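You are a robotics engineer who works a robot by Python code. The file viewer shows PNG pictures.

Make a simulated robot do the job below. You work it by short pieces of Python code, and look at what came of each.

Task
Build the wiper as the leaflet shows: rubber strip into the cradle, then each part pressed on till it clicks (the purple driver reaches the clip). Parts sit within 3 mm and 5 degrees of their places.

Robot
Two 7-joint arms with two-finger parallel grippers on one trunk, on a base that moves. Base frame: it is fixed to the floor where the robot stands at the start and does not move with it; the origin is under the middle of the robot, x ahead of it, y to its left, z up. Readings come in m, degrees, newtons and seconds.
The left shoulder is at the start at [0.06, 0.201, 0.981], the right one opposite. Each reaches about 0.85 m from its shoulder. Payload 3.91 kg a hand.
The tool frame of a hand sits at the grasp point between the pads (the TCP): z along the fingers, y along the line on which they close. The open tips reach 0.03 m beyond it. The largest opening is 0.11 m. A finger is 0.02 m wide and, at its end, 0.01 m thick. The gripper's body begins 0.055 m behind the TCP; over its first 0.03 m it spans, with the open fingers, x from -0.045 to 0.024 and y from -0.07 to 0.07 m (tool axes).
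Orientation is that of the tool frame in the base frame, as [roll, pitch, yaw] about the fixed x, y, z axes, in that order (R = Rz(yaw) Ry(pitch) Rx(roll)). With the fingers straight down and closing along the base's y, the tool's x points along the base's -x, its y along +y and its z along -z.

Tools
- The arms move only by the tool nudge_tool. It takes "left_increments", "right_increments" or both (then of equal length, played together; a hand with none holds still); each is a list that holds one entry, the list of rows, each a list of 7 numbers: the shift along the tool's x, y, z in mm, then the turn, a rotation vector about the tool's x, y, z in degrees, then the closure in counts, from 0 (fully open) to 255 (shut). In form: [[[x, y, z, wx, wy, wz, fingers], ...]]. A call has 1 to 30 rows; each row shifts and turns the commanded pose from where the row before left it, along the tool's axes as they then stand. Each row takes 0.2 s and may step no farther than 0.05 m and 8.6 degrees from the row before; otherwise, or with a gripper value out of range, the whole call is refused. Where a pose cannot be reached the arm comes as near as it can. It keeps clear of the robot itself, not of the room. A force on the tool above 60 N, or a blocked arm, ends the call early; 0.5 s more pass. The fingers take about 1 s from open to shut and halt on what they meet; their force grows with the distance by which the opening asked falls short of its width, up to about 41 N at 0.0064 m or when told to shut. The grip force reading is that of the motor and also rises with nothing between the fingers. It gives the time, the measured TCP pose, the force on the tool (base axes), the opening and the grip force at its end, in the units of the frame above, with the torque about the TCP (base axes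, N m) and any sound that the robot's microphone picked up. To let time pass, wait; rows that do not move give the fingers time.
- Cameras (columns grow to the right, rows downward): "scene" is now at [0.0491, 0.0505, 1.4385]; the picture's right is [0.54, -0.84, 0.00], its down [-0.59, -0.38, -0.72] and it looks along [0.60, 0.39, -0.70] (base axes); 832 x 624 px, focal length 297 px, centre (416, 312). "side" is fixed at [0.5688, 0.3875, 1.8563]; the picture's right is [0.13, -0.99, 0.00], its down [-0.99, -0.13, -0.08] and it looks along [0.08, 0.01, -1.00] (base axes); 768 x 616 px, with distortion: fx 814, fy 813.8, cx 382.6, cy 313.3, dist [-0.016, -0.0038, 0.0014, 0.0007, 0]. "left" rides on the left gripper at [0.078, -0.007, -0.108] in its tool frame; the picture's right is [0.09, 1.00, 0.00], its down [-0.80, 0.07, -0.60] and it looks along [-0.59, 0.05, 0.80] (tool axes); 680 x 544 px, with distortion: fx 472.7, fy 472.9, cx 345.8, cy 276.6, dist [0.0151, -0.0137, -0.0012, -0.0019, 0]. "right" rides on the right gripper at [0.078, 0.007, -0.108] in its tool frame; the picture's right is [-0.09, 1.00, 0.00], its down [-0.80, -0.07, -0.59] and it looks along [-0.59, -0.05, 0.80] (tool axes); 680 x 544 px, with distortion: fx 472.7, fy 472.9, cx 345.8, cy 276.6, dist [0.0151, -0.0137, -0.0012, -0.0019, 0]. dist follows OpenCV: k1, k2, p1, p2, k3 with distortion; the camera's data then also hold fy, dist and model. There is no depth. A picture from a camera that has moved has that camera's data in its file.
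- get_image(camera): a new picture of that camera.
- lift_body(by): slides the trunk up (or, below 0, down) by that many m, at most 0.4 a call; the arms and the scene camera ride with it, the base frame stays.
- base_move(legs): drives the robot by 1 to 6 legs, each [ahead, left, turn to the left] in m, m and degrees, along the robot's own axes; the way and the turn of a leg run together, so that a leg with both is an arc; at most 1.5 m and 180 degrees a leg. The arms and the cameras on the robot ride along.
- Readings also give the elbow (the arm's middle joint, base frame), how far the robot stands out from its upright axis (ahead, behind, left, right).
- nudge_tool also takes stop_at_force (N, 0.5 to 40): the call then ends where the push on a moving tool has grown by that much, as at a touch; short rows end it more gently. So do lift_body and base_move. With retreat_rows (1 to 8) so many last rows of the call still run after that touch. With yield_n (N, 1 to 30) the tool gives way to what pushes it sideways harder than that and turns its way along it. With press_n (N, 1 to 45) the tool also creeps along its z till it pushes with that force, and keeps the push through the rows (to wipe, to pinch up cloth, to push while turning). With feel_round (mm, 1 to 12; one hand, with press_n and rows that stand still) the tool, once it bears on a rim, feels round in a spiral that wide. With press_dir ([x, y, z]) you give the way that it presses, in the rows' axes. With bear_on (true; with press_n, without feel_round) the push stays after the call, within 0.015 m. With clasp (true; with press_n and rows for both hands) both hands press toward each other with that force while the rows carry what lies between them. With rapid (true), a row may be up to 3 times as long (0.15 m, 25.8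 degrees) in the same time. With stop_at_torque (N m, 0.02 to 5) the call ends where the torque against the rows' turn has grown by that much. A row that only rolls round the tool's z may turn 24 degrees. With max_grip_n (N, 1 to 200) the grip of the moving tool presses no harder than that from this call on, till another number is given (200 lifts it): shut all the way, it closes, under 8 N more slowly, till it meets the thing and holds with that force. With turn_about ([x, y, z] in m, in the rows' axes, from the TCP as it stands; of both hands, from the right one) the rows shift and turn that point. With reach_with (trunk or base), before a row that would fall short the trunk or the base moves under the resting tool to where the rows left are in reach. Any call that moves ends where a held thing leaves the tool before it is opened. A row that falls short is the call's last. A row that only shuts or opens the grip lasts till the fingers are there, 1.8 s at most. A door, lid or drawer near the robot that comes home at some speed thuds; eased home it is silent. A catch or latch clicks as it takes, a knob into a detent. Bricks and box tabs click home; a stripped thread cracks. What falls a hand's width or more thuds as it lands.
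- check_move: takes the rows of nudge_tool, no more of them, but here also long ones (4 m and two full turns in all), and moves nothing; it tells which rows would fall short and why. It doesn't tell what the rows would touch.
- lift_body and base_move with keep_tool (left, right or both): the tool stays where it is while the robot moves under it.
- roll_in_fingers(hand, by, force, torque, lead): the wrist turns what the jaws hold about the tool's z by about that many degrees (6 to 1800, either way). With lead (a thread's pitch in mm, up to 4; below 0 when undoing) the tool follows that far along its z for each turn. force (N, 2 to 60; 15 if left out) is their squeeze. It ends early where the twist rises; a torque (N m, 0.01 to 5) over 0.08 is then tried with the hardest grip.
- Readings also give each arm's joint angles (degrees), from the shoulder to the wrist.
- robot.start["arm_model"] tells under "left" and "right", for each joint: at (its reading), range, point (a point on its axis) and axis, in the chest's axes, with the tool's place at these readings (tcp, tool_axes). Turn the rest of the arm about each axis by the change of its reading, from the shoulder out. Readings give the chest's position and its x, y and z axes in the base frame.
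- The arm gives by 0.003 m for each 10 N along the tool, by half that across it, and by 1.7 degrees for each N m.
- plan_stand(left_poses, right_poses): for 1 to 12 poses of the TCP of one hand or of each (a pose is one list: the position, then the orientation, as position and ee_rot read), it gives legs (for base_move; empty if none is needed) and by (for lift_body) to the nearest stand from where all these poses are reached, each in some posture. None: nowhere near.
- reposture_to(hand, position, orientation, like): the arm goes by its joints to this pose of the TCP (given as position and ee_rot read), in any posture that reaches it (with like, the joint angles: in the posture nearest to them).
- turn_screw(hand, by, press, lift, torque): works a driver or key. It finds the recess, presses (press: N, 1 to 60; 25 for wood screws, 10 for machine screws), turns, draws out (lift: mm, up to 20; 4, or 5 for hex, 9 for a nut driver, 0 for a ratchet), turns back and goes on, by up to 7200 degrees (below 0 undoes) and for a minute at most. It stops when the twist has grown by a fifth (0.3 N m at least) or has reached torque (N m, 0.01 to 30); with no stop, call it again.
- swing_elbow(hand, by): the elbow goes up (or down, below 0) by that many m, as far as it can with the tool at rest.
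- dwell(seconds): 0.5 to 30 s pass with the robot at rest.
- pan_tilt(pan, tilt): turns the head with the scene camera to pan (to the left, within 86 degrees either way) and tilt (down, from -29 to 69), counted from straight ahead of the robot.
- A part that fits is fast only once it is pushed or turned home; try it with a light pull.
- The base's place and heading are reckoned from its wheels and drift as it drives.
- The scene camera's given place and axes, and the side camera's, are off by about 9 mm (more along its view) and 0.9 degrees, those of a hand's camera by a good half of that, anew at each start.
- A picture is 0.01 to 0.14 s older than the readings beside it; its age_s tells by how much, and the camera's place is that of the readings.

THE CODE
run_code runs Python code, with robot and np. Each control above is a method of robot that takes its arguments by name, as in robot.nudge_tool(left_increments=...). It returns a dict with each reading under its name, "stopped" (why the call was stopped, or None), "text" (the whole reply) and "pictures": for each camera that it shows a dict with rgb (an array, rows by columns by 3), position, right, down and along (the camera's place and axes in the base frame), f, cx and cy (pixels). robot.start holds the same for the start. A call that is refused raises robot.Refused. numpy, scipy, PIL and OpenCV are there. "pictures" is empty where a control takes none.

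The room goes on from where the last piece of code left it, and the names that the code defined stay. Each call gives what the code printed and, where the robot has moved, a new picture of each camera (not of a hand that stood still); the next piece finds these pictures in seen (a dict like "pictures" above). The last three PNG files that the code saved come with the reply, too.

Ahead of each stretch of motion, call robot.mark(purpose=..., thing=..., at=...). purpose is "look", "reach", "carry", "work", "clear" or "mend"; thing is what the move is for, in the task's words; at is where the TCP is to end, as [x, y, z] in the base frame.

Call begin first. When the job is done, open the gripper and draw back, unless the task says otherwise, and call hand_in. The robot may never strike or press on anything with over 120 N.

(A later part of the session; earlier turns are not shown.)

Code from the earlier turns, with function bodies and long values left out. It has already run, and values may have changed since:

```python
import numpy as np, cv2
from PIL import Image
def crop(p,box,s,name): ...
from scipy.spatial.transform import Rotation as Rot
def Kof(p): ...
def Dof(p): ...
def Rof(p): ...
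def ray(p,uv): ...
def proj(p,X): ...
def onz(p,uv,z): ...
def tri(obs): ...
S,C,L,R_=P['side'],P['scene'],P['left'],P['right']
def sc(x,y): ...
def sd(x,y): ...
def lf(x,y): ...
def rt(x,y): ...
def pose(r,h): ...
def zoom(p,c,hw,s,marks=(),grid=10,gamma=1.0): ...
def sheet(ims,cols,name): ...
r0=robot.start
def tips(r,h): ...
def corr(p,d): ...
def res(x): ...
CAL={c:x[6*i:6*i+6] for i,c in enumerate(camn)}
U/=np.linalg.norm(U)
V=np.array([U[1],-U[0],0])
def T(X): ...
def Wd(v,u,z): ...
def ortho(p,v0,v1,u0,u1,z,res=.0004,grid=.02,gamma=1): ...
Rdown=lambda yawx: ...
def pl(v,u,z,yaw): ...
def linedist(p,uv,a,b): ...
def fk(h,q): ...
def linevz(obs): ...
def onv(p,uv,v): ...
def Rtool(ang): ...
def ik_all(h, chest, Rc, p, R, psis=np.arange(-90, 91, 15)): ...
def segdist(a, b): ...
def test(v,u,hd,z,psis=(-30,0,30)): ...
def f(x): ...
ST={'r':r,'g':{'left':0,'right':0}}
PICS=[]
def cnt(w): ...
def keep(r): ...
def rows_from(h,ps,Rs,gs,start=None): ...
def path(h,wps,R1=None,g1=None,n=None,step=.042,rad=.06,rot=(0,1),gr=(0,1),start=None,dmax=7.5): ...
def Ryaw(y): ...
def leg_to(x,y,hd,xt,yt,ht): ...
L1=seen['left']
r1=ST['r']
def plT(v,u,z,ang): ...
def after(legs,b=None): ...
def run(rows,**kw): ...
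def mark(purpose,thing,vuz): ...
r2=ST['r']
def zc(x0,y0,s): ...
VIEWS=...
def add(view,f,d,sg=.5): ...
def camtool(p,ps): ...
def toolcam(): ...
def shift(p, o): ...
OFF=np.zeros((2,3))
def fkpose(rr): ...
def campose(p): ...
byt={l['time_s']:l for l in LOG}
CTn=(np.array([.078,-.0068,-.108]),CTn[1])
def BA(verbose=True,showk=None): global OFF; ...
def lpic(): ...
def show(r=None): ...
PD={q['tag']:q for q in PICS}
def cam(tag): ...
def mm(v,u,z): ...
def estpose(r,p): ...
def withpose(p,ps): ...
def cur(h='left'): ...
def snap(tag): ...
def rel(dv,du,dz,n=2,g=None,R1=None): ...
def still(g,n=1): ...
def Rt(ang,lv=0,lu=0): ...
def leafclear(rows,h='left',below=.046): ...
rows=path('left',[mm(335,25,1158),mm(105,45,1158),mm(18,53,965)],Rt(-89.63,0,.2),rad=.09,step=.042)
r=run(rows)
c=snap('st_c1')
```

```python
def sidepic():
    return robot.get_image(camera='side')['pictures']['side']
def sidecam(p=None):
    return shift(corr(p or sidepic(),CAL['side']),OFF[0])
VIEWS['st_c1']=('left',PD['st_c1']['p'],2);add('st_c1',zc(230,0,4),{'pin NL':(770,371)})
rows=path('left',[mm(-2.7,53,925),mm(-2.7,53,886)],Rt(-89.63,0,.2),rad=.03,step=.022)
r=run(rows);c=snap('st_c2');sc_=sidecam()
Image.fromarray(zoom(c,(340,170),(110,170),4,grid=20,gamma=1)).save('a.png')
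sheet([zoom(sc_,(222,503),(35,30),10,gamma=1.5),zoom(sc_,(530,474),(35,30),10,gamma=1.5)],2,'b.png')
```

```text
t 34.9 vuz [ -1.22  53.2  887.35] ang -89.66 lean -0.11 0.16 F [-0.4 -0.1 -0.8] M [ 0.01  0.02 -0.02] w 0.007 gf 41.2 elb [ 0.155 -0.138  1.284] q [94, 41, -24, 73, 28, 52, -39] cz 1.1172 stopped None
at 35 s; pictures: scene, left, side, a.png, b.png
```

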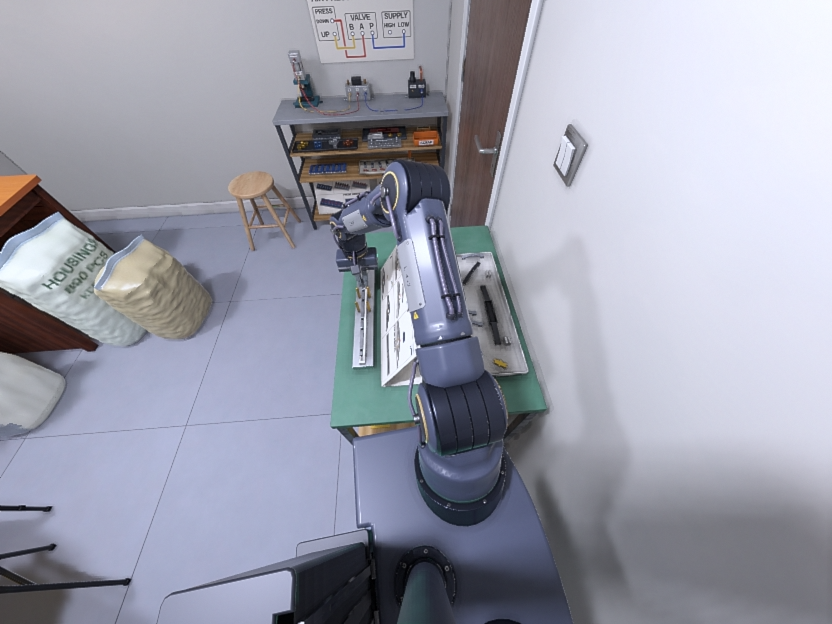

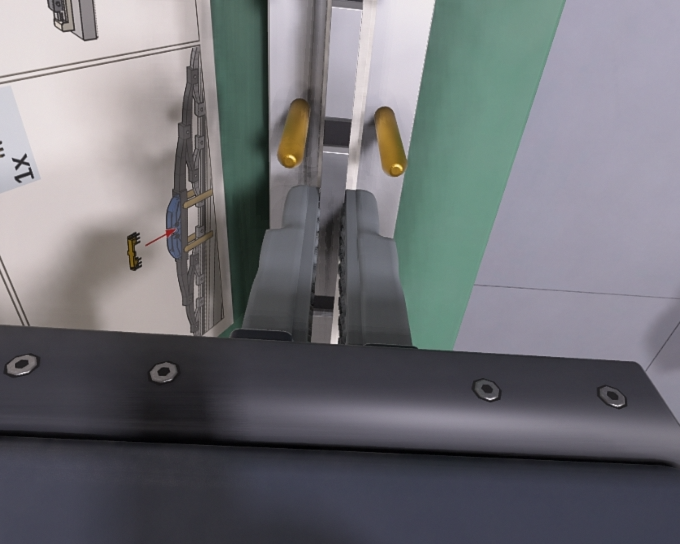

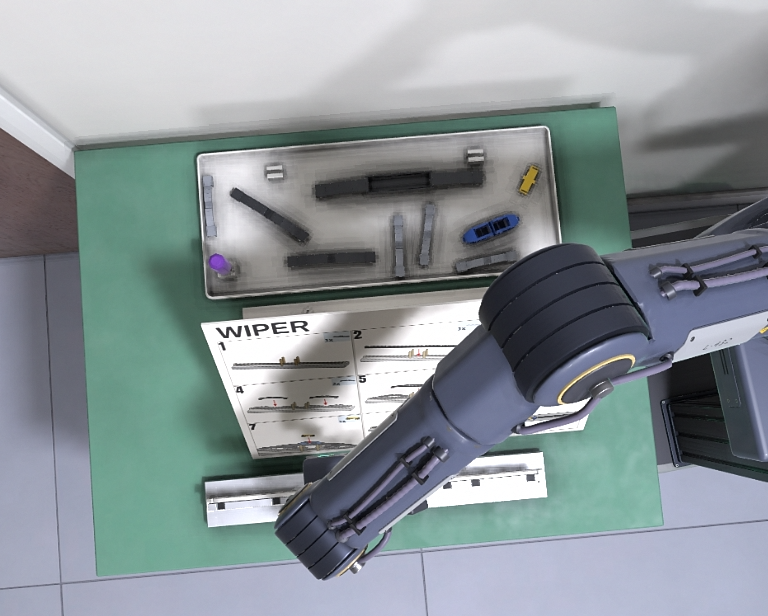

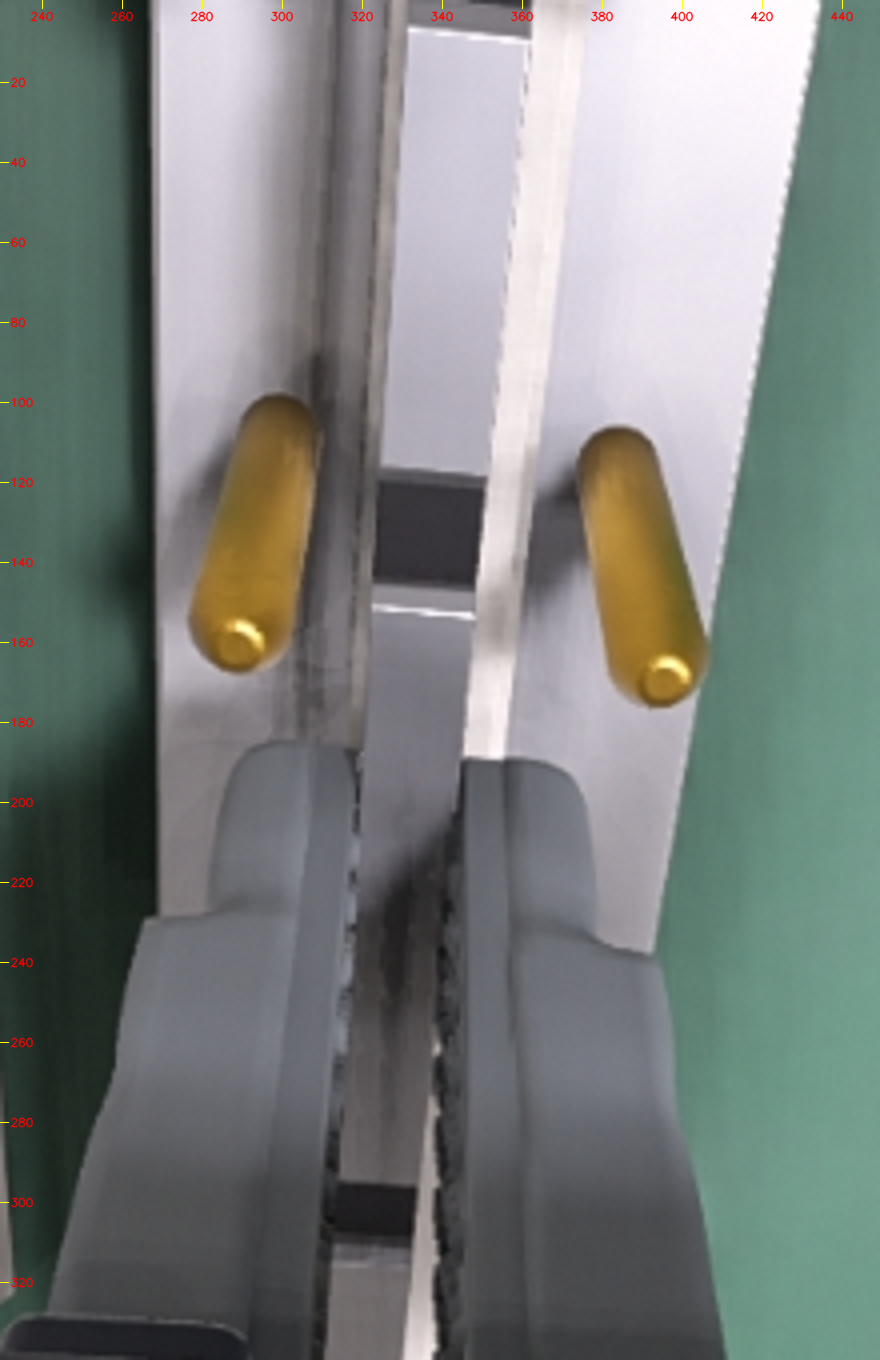

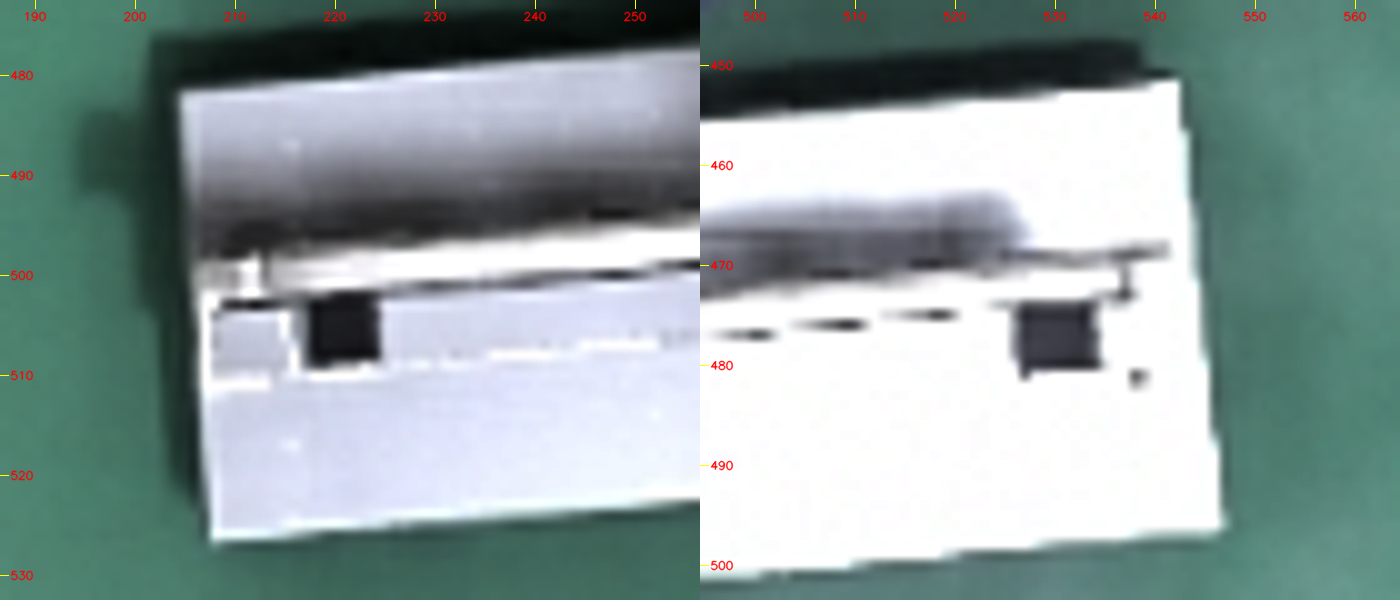

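```python
f1=zc(187,473,10);f2=zc(495-70,444,10)
zn=.8635
a=T(onz(sc_,f1(342,330),zn))*1000;b=T(onz(sc_,f2(1057,336),zn))*1000;print('notches',a,b,(a+b)/2,np.linalg.norm(a-b),np.degrees((a-b)[0]/(a-b)[1]))
cs=[T(onz(sc_,q,.818))*1000 for q in(f1(179,93),f1(211,545),f2(1179,80),f2(1225,530))];print(np.array(cs));a=(cs[0]+cs[1])/2;b=(cs[2]+cs[3])/2;print('plate',a,b,(a+b)/2,np.degrees((a-b)[0]/(a-b)[1]))
f=zc(230,0,4)
VIEWS['st_c2']=('left',PD['st_c2']['p'],2);add('st_c2',f,{'pin FL':(240,640),'pin NL':(664,675)})
print('pins',[T(onz(c,f(*q),.8657))*1000 for q in((240,640),(664,675))],'strip n5',[T(onz(c,f(*q),.865))*1000 for q in((381,467),(488,474),(333,1181),(417,1186))])
print('plate edges',[T(onz(c,f(*q),.818))*1000 for q in((151,5),(158,900),(822,5),(657,930))])
import inspect
src=inspect.getsource(BA) if False else None
```

```text
notches [ -1.5356 186.9655 863.5   ] [   1.3174 -182.1325  863.5   ] [ -0.1091   2.4165 863.5   ] 369.109106394481 -0.4428813150594562
[[  23.2921  214.3657  818.    ]
 [ -32.0779  213.92    818.    ]
 [  25.8471 -208.4727  818.    ]
 [ -29.7275 -208.7009  818.    ]]
plate [ -4.3929 214.1428 818.    ] [  -1.9402 -208.5868  818.    ] [ -3.1665   2.778  818.    ] -0.3324301556217436
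pins [array([ 12.3897,  31.4958, 865.7   ]), array([-19.8123,  31.3383, 865.7   ])] strip n5 [array([  2.7145,  17.8386, 865.    ]), array([ -4.9419,  17.6213, 865.    ]), array([  2.7153,  83.8838, 865.    ]), array([ -5.0685,  83.7987, 865.    ])]
plate edges [array([ 24.5699,  -2.9156, 818.    ]), array([ 24.43  ,  83.8411, 818.    ]), array([-31.3752,  -8.2756, 818.    ]), array([-31.6391,  82.6907, 818.    ])]
at 35 s; pictures: none, as the robot has not moved
```

```python
p,R=cur();R1=Rot.from_rotvec([0,0,np.radians(-.1)]).as_matrix()@R
rows=path('left',[p+(-2.6*V+.8*U+[0,0,-5])/1000,p+(-2.6*V+.8*U+[0,0,-34])/1000],R1,n=9,rad=.002,rot=(0,.2))
print(np.round(rows,2))
r=run(rows,stop_at_force=3);c=snap('st_c3');sc_=sidecam()
Image.fromarray(zoom(c,(340,170),(110,170),4,grid=20,gamma=1)).save('a.png')
sheet([zoom(sc_,(222,503),(35,30),10,gamma=1.5),zoom(sc_,(530,474),(35,30),10,gamma=1.5)],2,'b.png')
```

```text
[[ -0.21   0.67   1.3    0.    -0.     0.02 255.  ]
 [ -0.46   1.49   3.09   0.    -0.     0.05 255.  ]
 [ -0.12   0.42   4.89   0.    -0.     0.03 255.  ]
 [  0.01  -0.01   4.94   0.     0.     0.   255.  ]
 [  0.01  -0.01   4.94   0.     0.     0.   255.  ]
 [  0.01  -0.01   4.94   0.     0.     0.   255.  ]
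 [  0.01  -0.01   4.94   0.     0.     0.   255.  ]
 [  0.01  -0.01   3.46   0.     0.     0.   255.  ]
 [  0.    -0.     1.48   0.     0.     0.   255.  ]]
t 36.8 vuz [ -4.88  53.98 865.83] ang -89.68 lean -0.12 0.19 F [-0.1  0.2 -1.2] M [ 0.03 -0.01 -0.02] w 0.007 gf 41.2 elb [ 0.151 -0.133  1.27 ] q [94, 43, -23, 72, 29, 50, -40] cz 1.1172 stopped stopped in row 7 (left hand): the force on the tool changed by as much as was asked; the commanded pose now lies on the row's line, as far along as the tool got
   >> stopped in row 7 (left hand): the force on the tool changed by as much as was asked; the commanded pose now lies on the row's line, as far along as the tool got
at 37 s; pictures: scene, left, side, a.png, b.png
```

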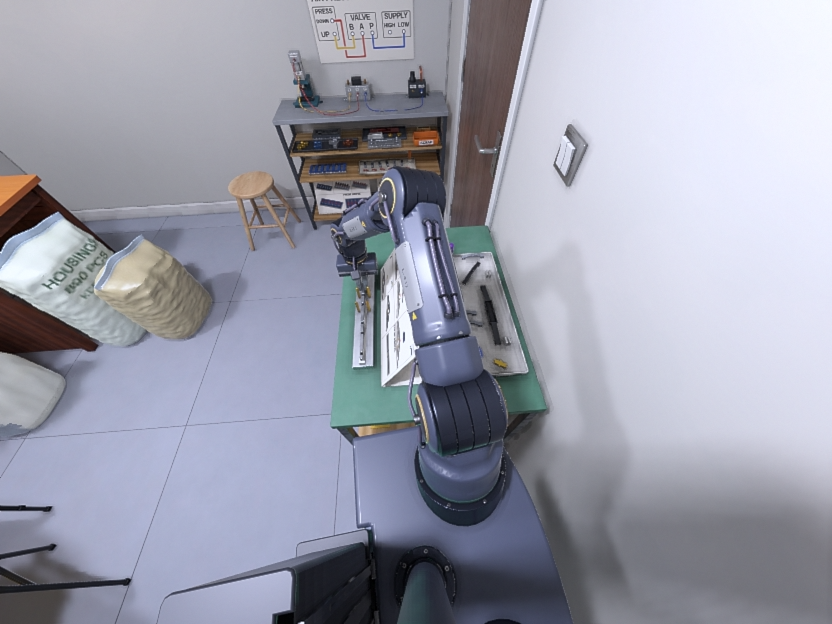

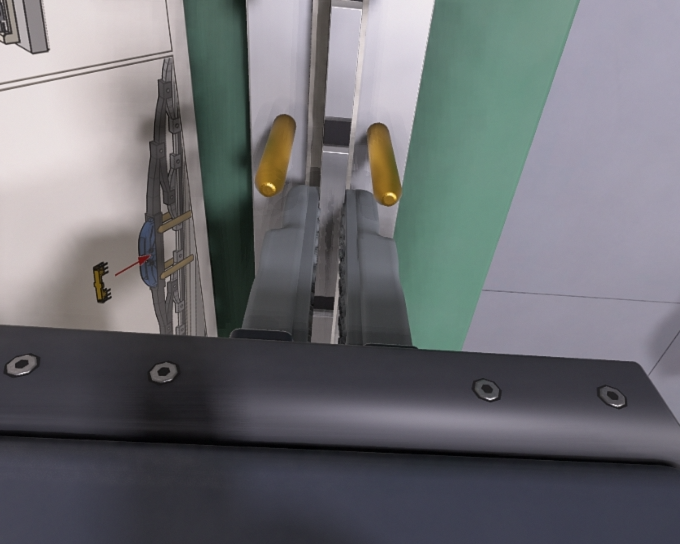

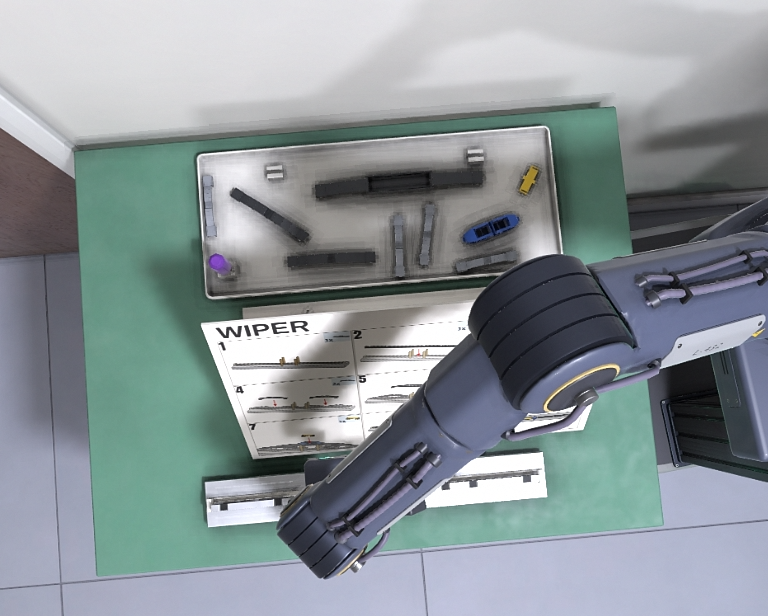

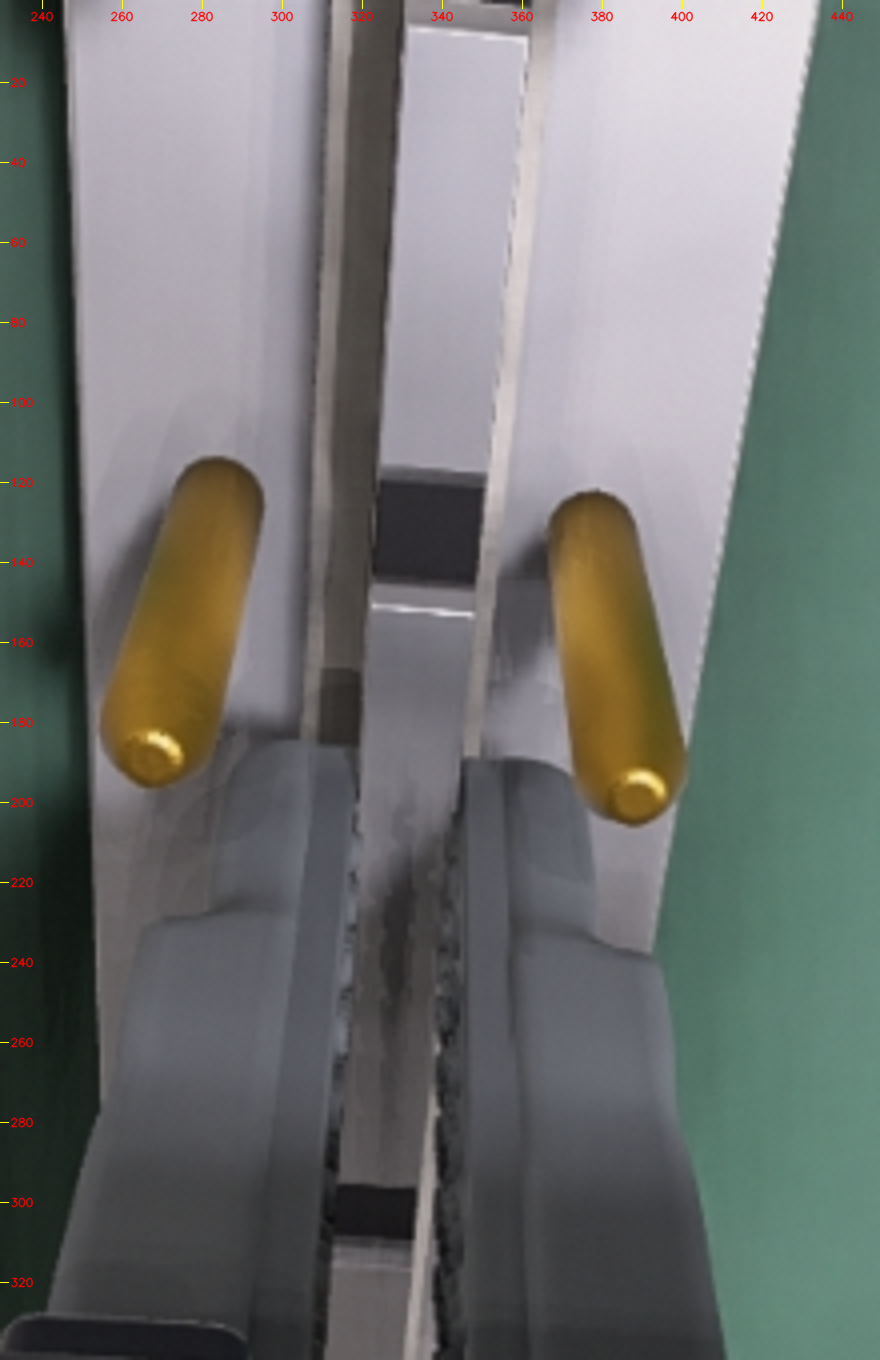

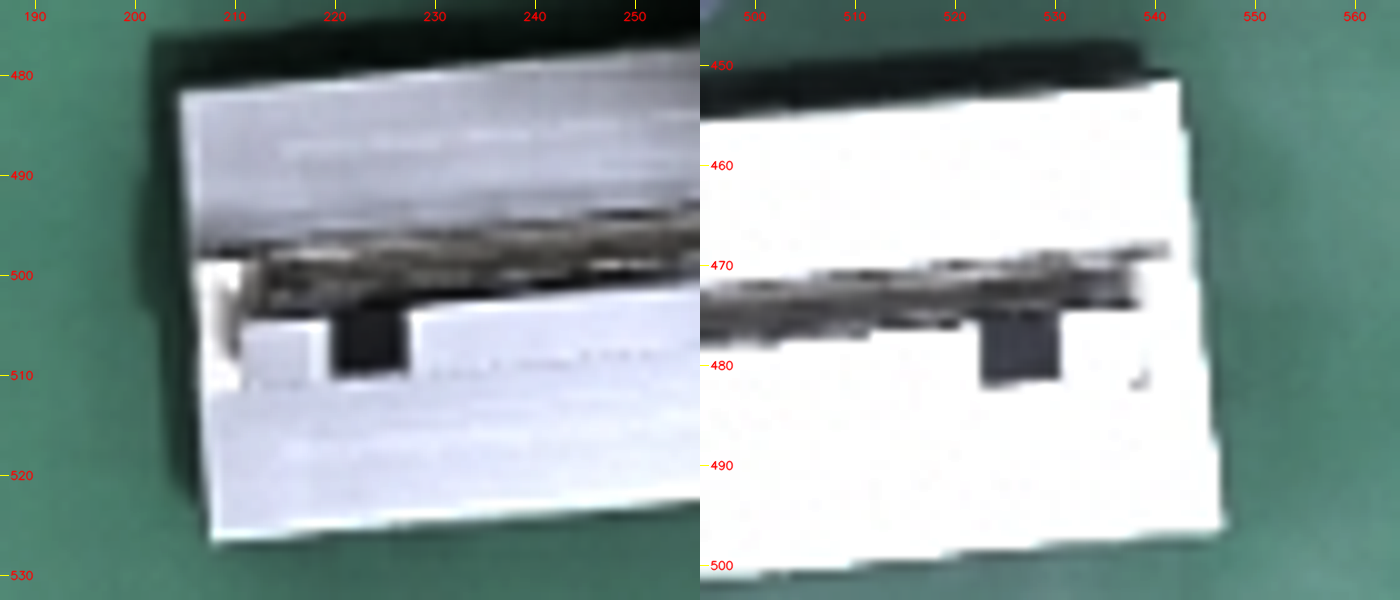

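```python
zn=.842
a=T(onz(sc_,f1(370,341),zn))*1000;b=T(onz(sc_,f2(1020,347),zn))*1000;print('notches',a,b,(a+b)/2,np.linalg.norm(a-b),np.degrees((a-b)[0]/(a-b)[1]))
VIEWS['st_c3']=('left',PD['st_c3']['p'],2);add('st_c3',f,{'pin FL':(151,752),'pin NL':(637,795)})
print('pins',[T(onz(c,f(*q),.8657))*1000 for q in((151,752),(637,795))],'strip n5',[T(onz(c,f(*q),.8435))*1000 for q in((381,465),(488,472),(333,1183),(417,1188))])
print('plate edges',[T(onz(c,f(*q),.818))*1000 for q in((65,5),(100,1080),(818,5),(653,945))])
print('rails',[T(onz(c,f(*q),.825))*1000 for q in((331,5),(304,730),(556,5),(481,745))])
```

```text
notches [ -5.8341 187.9616 842.    ] [  -2.2745 -181.304   842.    ] [ -4.0543   3.3288 842.    ] 369.2828173102238 -0.5523073451432483
pins [array([ 12.7072,  31.1447, 865.7   ]), array([-19.5357,  31.3507, 865.7   ])] strip n5 [array([ -0.9584,  18.4801, 843.5   ]), array([ -8.6081,  18.2654, 843.5   ]), array([ -0.959 ,  84.9094, 843.5   ]), array([ -8.7489,  84.8281, 843.5   ])]
plate edges [array([ 24.5214,  -4.4188, 818.    ]), array([ 24.2767,  94.0751, 818.    ]), array([-30.8217,  -9.7124, 818.    ]), array([-31.2038,  72.2902, 818.    ])]
rails [array([  4.7467,  -7.194 , 825.    ]), array([  4.3604,  48.5823, 825.    ]), array([-11.0732,  -8.7073, 825.    ]), array([-11.3919,  48.5951, 825.    ])]
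at 37 s; pictures: none, as the robot has not moved
```

```python
mark('work','rubber strip',(-.0036,.054,.864))
p,R=cur();R1=Rot.from_rotvec([0,0,np.radians(-.17)]).as_matrix()@R
rows=rel(1.2,0,0,n=1,R1=R1)+still(255,6)
r=run(rows,press_n=8);c=snap('st_c4');sc_=sidecam()
Image.fromarray(zoom(c,(340,170),(110,170),4,grid=20,gamma=1)).save('a.png')
sheet([zoom(sc_,(222,503),(35,30),10,gamma=1.5),zoom(sc_,(530,474),(35,30),10,gamma=1.5)],2,'b.png')
```

```text
t 38.5 vuz [ -5.16  53.58 862.49] ang -89.80 lean -0.22 0.78 F [-0.7 -2.9  5.8] M [0.3  0.05 0.17] w 0.007 gf 40.4 elb [ 0.148 -0.132  1.268] q [95, 44, -22, 72, 29, 49, -40] cz 1.1177 stopped None
at 39 s; pictures: scene, left, side, a.png, b.png
```

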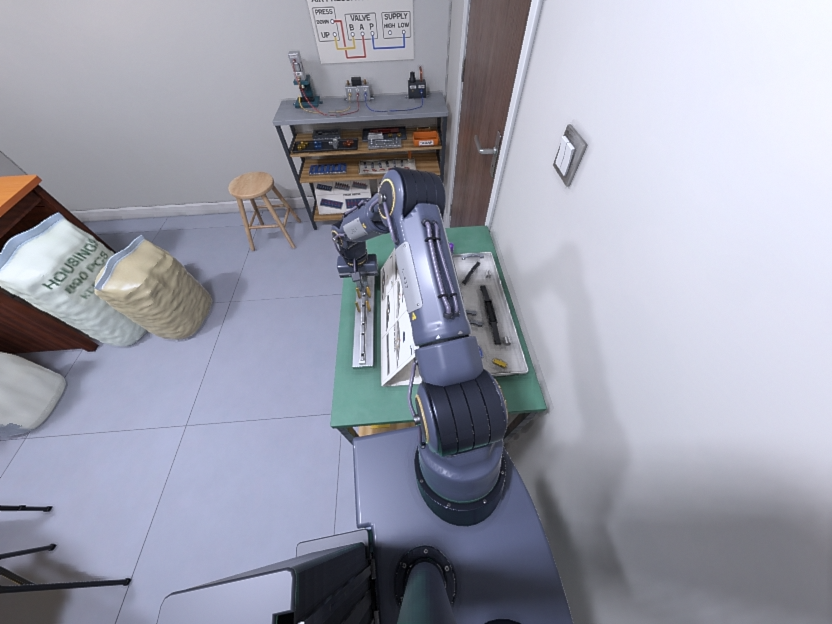

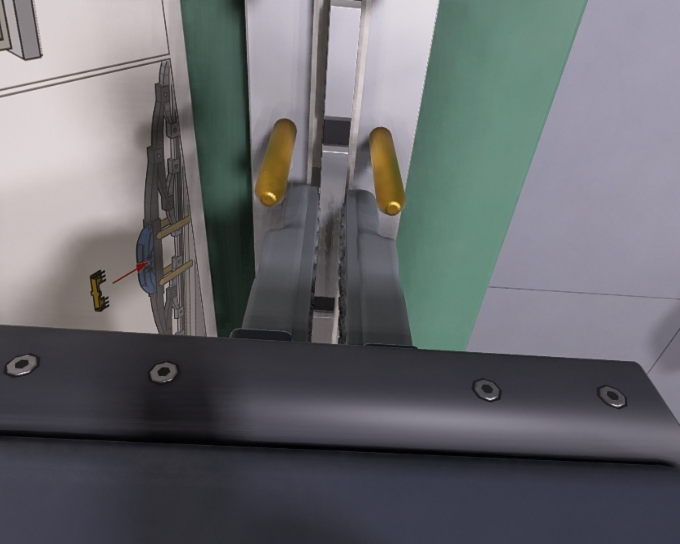

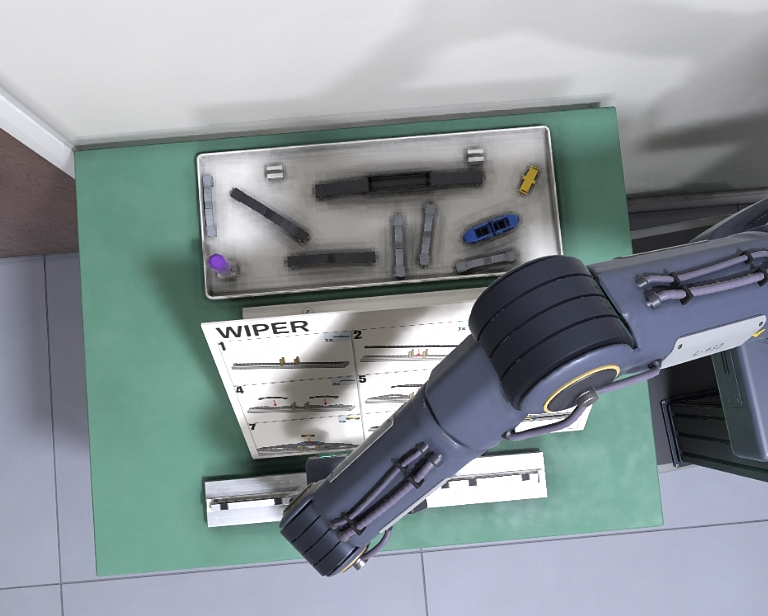

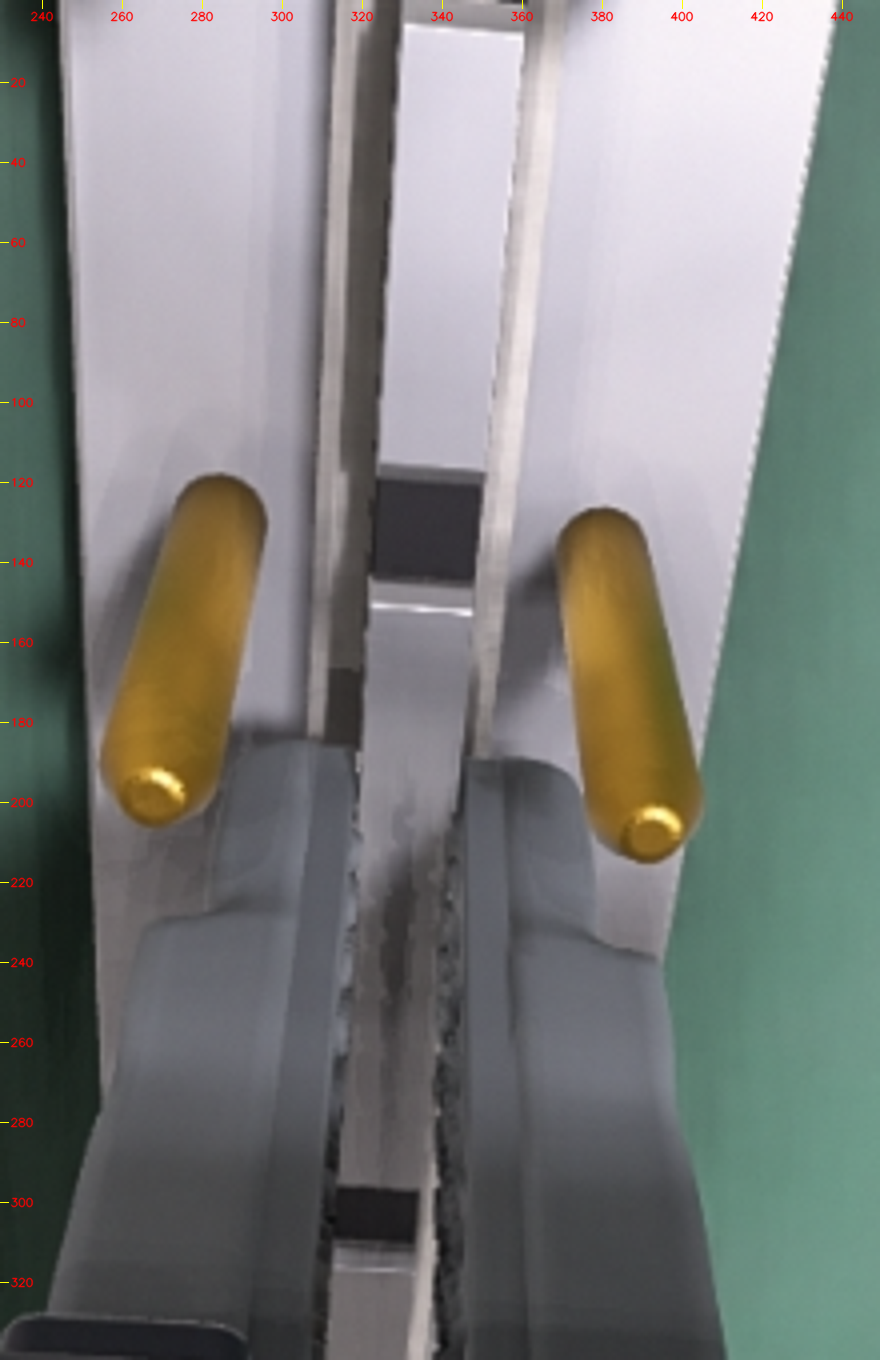

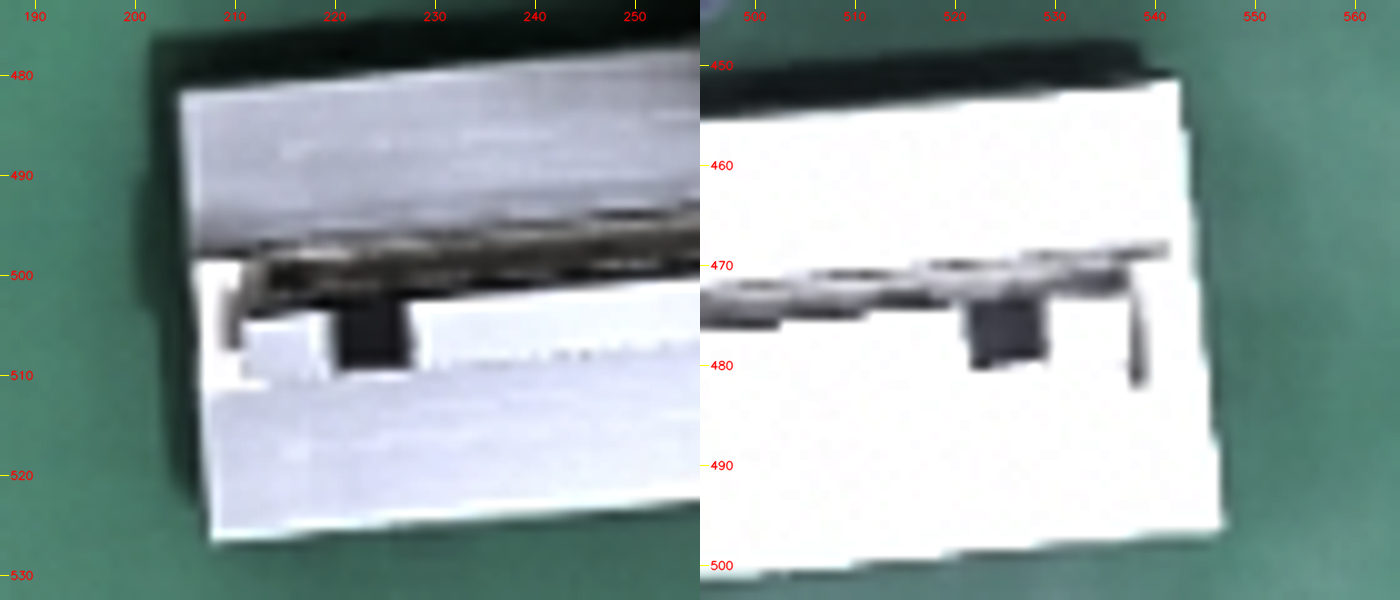

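```python
def blob(p,c,hw=7):
    g=p['rgb'].astype(float).mean(2);x,y=int(round(c[0])),int(round(c[1]));w=g[y-hw:y+hw+1,x-hw:x+hw+1];return w.round().astype(int)
print(blob(sc_,f1(372,335)));print(blob(sc_,f2(1007,333)))
for zl,zr in((.8405,.8355),):
    a=T(onz(sc_,f1(372,335),zl))*1000;b=T(onz(sc_,f2(1007,333),zr))*1000;print('notches',a,b,(a+b)/2,np.linalg.norm(a-b),np.degrees((a-b)[0]/(a-b)[1]))
print('pins',[T(onz(c,f(*q),.8657))*1000 for q in((153,794),(651,831))],'strip n5',[T(onz(c,f(*q),z))*1000 for q,z in(((378,464),.8398),((485,470),.8398),((335,1185),.8406),((419,1190),.8406))])
print('rails',[T(onz(c,f(*q),.825))*1000 for q in((336,5),(308,730),(568,5),(492,745))])
Image.fromarray(ortho(cam('st_c1'),-.03,.02,-.02,.09,.825,res=.0001,grid=.005)).save('a.png')
sheet([zoom(S,(222,503),(35,30),10,gamma=2.5),zoom(S,(530,474),(35,30),10,gamma=2.5)],2,'b.png')
```

```text
[[ 85  92 105 109 113  97  84  79  78  75  81  83  78  79  79]
 [ 71  84  96  95  77  73  78  80  73  71  81  97 104 106 111]
 [ 64  94 117 119 106 110 104 105  80  73  82  94 105  99 101]
 [ 96  94  72  77  72  75  71  73  55  42  32  36  42  58  73]
 [ 73  45  27  39  34  46  49  60  62  59 139 244 255 255 255]
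 [216 235 202 125  63  64  63  63  64  58 136 249 255 253 253]
 [248 255 216 124  56  61  63  63  62  55 119 230 253 250 250]
 [243 254 212 128  56  59  60  62  60  55 107 202 254 248 248]
 [239 254 218 138  56  59  59  61  59  56  92 184 253 249 249]
 [238 247 217 149  51  51  54  52  52  48  97 205 254 248 249]
 [238 240 241 163  78  89  91  92  97  94 114 193 251 236 246]
 [238 229 244 198 200 227 229 235 245 244 236 224 226 224 227]
 [223 220 227 226 230 232 227 225 227 225 227 228 229 230 230]
 [225 227 228 228 227 227 227 228 227 226 230 230 229 231 233]
 [226 225 225 226 226 230 231 230 229 229 231 236 238 239 240]]
[[185 181 145 155 178 201 207 203 218 215 213 208 212 197 197]
 [228 228 228 223 222 226 235 232 220 226 224 211 195 183 155]
 [200 209 210 203 201 204 207 187 164 175 171 157 147 145 143]
 [173 175 176 173 182 180 178 142 126 132 132 155 195 186 183]
 [113 130 198 165 114 107 109  94  86  85 112 183 255 255 255]
 [255 255 255 189 101  99 104 100  99  96 111 181 255 255 254]
 [255 255 255 192 107 104 104 102 100  96 103 182 255 255 255]
 [255 255 255 193 121 106 108 104 100  98 103 177 255 255 255]
 [255 255 255 239 129 104 107 102  97  93 103 148 248 255 255]
 [255 254 255 255 138  99 100  91  87  85  96 162 255 255 255]
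 [255 255 255 255 124  94 159 176 221 232 255 235 255 255 255]
 [255 255 255 255 255 255 255 255 255 255 255 255 255 254 255]
 [255 255 255 255 255 255 255 255 255 255 255 254 255 255 254]
 [255 255 254 255 255 255 254 255 255 255 255 255 255 254 255]
 [255 255 255 255 255 255 255 255 255 254 255 255 255 255 255]]
notches [ -5.3313 187.9673 840.5   ] [  -1.2665 -180.9966  835.5   ] [ -3.2989   3.4854 838.    ] 369.02023434368067 -0.6312125261687671
pins [array([ 11.8294,  31.799 , 865.7   ]), array([-20.5994,  31.6447, 865.7   ])] strip n5 [array([ -1.1335,  18.2442, 839.8   ]), array([ -8.7731,  17.9777, 839.8   ]), array([ -1.4131,  84.8456, 840.6   ]), array([ -9.2038,  84.792 , 840.6   ])]
rails [array([  3.7696,  -7.7749, 825.    ]), array([  3.5227,  46.8372, 825.    ]), array([-12.1252,  -9.2606, 825.    ]), array([-12.4917,  46.841 , 825.    ])]
at 39 s; pictures: a.png, b.png
```

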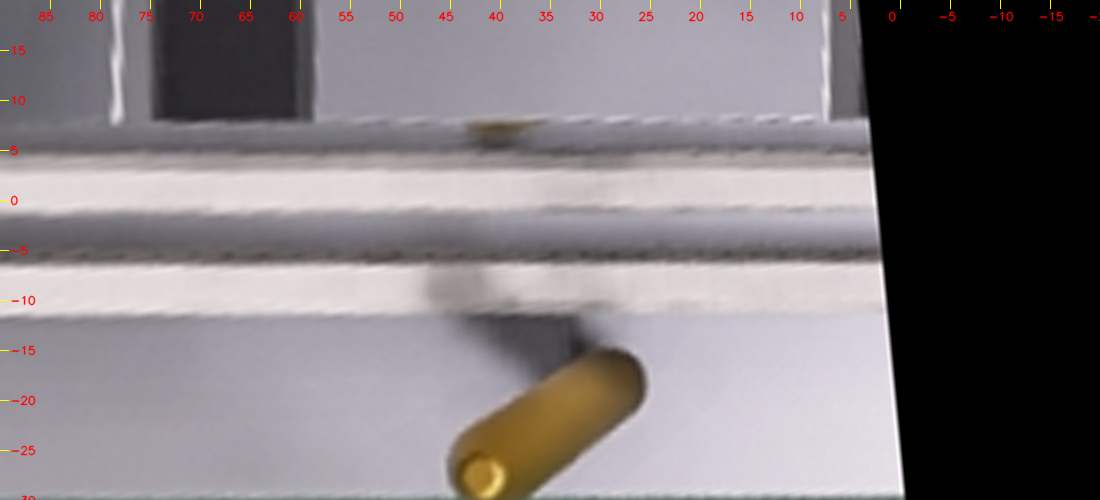

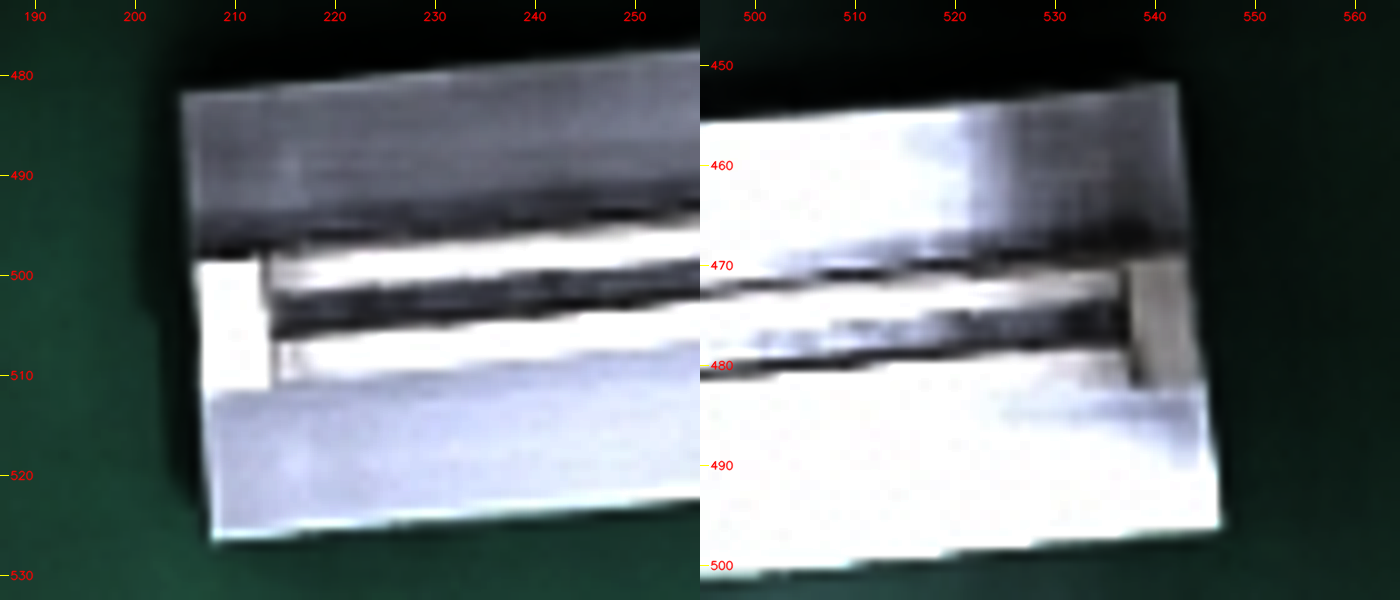

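```python
r=run(rel(.4,-1.0,3.5,n=2));c=snap('st_c5');sc_=sidecam()
sheet([zoom(sc_,(222,503),(35,30),10,gamma=1.5),zoom(sc_,(530,474),(35,30),10,gamma=1.5)],2,'a.png')
r=run(still(255,7),press_n=8);c=snap('st_c6');sc_=sidecam()
sheet([zoom(sc_,(222,503),(35,30),10,gamma=1.5),zoom(sc_,(530,474),(35,30),10,gamma=1.5)],2,'b.png')
Image.fromarray(zoom(c,(340,170),(110,170),4,grid=20,gamma=1)).save('c.png')
```

```text
t 39.3 vuz [ -3.19  53.56 860.91] ang -90.00 lean -0.35 0.24 F [-1.8 -0.1 -1.1] M [ 0.    0.06 -0.11] w 0.007 gf 41.3 elb [ 0.152 -0.133  1.269] q [94, 44, -23, 72, 29, 49, -40] cz 1.1183 stopped None
t 40.9 vuz [ -3.99  53.96 856.13] ang -89.79 lean -0.29 -0.29 F [-1.4  0.1  7.5] M [-0.28  0.02 -0.02] w 0.007 gf 40.9 elb [ 0.151 -0.131  1.26 ] q [94, 45, -23, 71, 29, 50, -39] cz 1.1177 stopped None
at 41 s; pictures: scene, left, side, a.png, b.png, c.png
```

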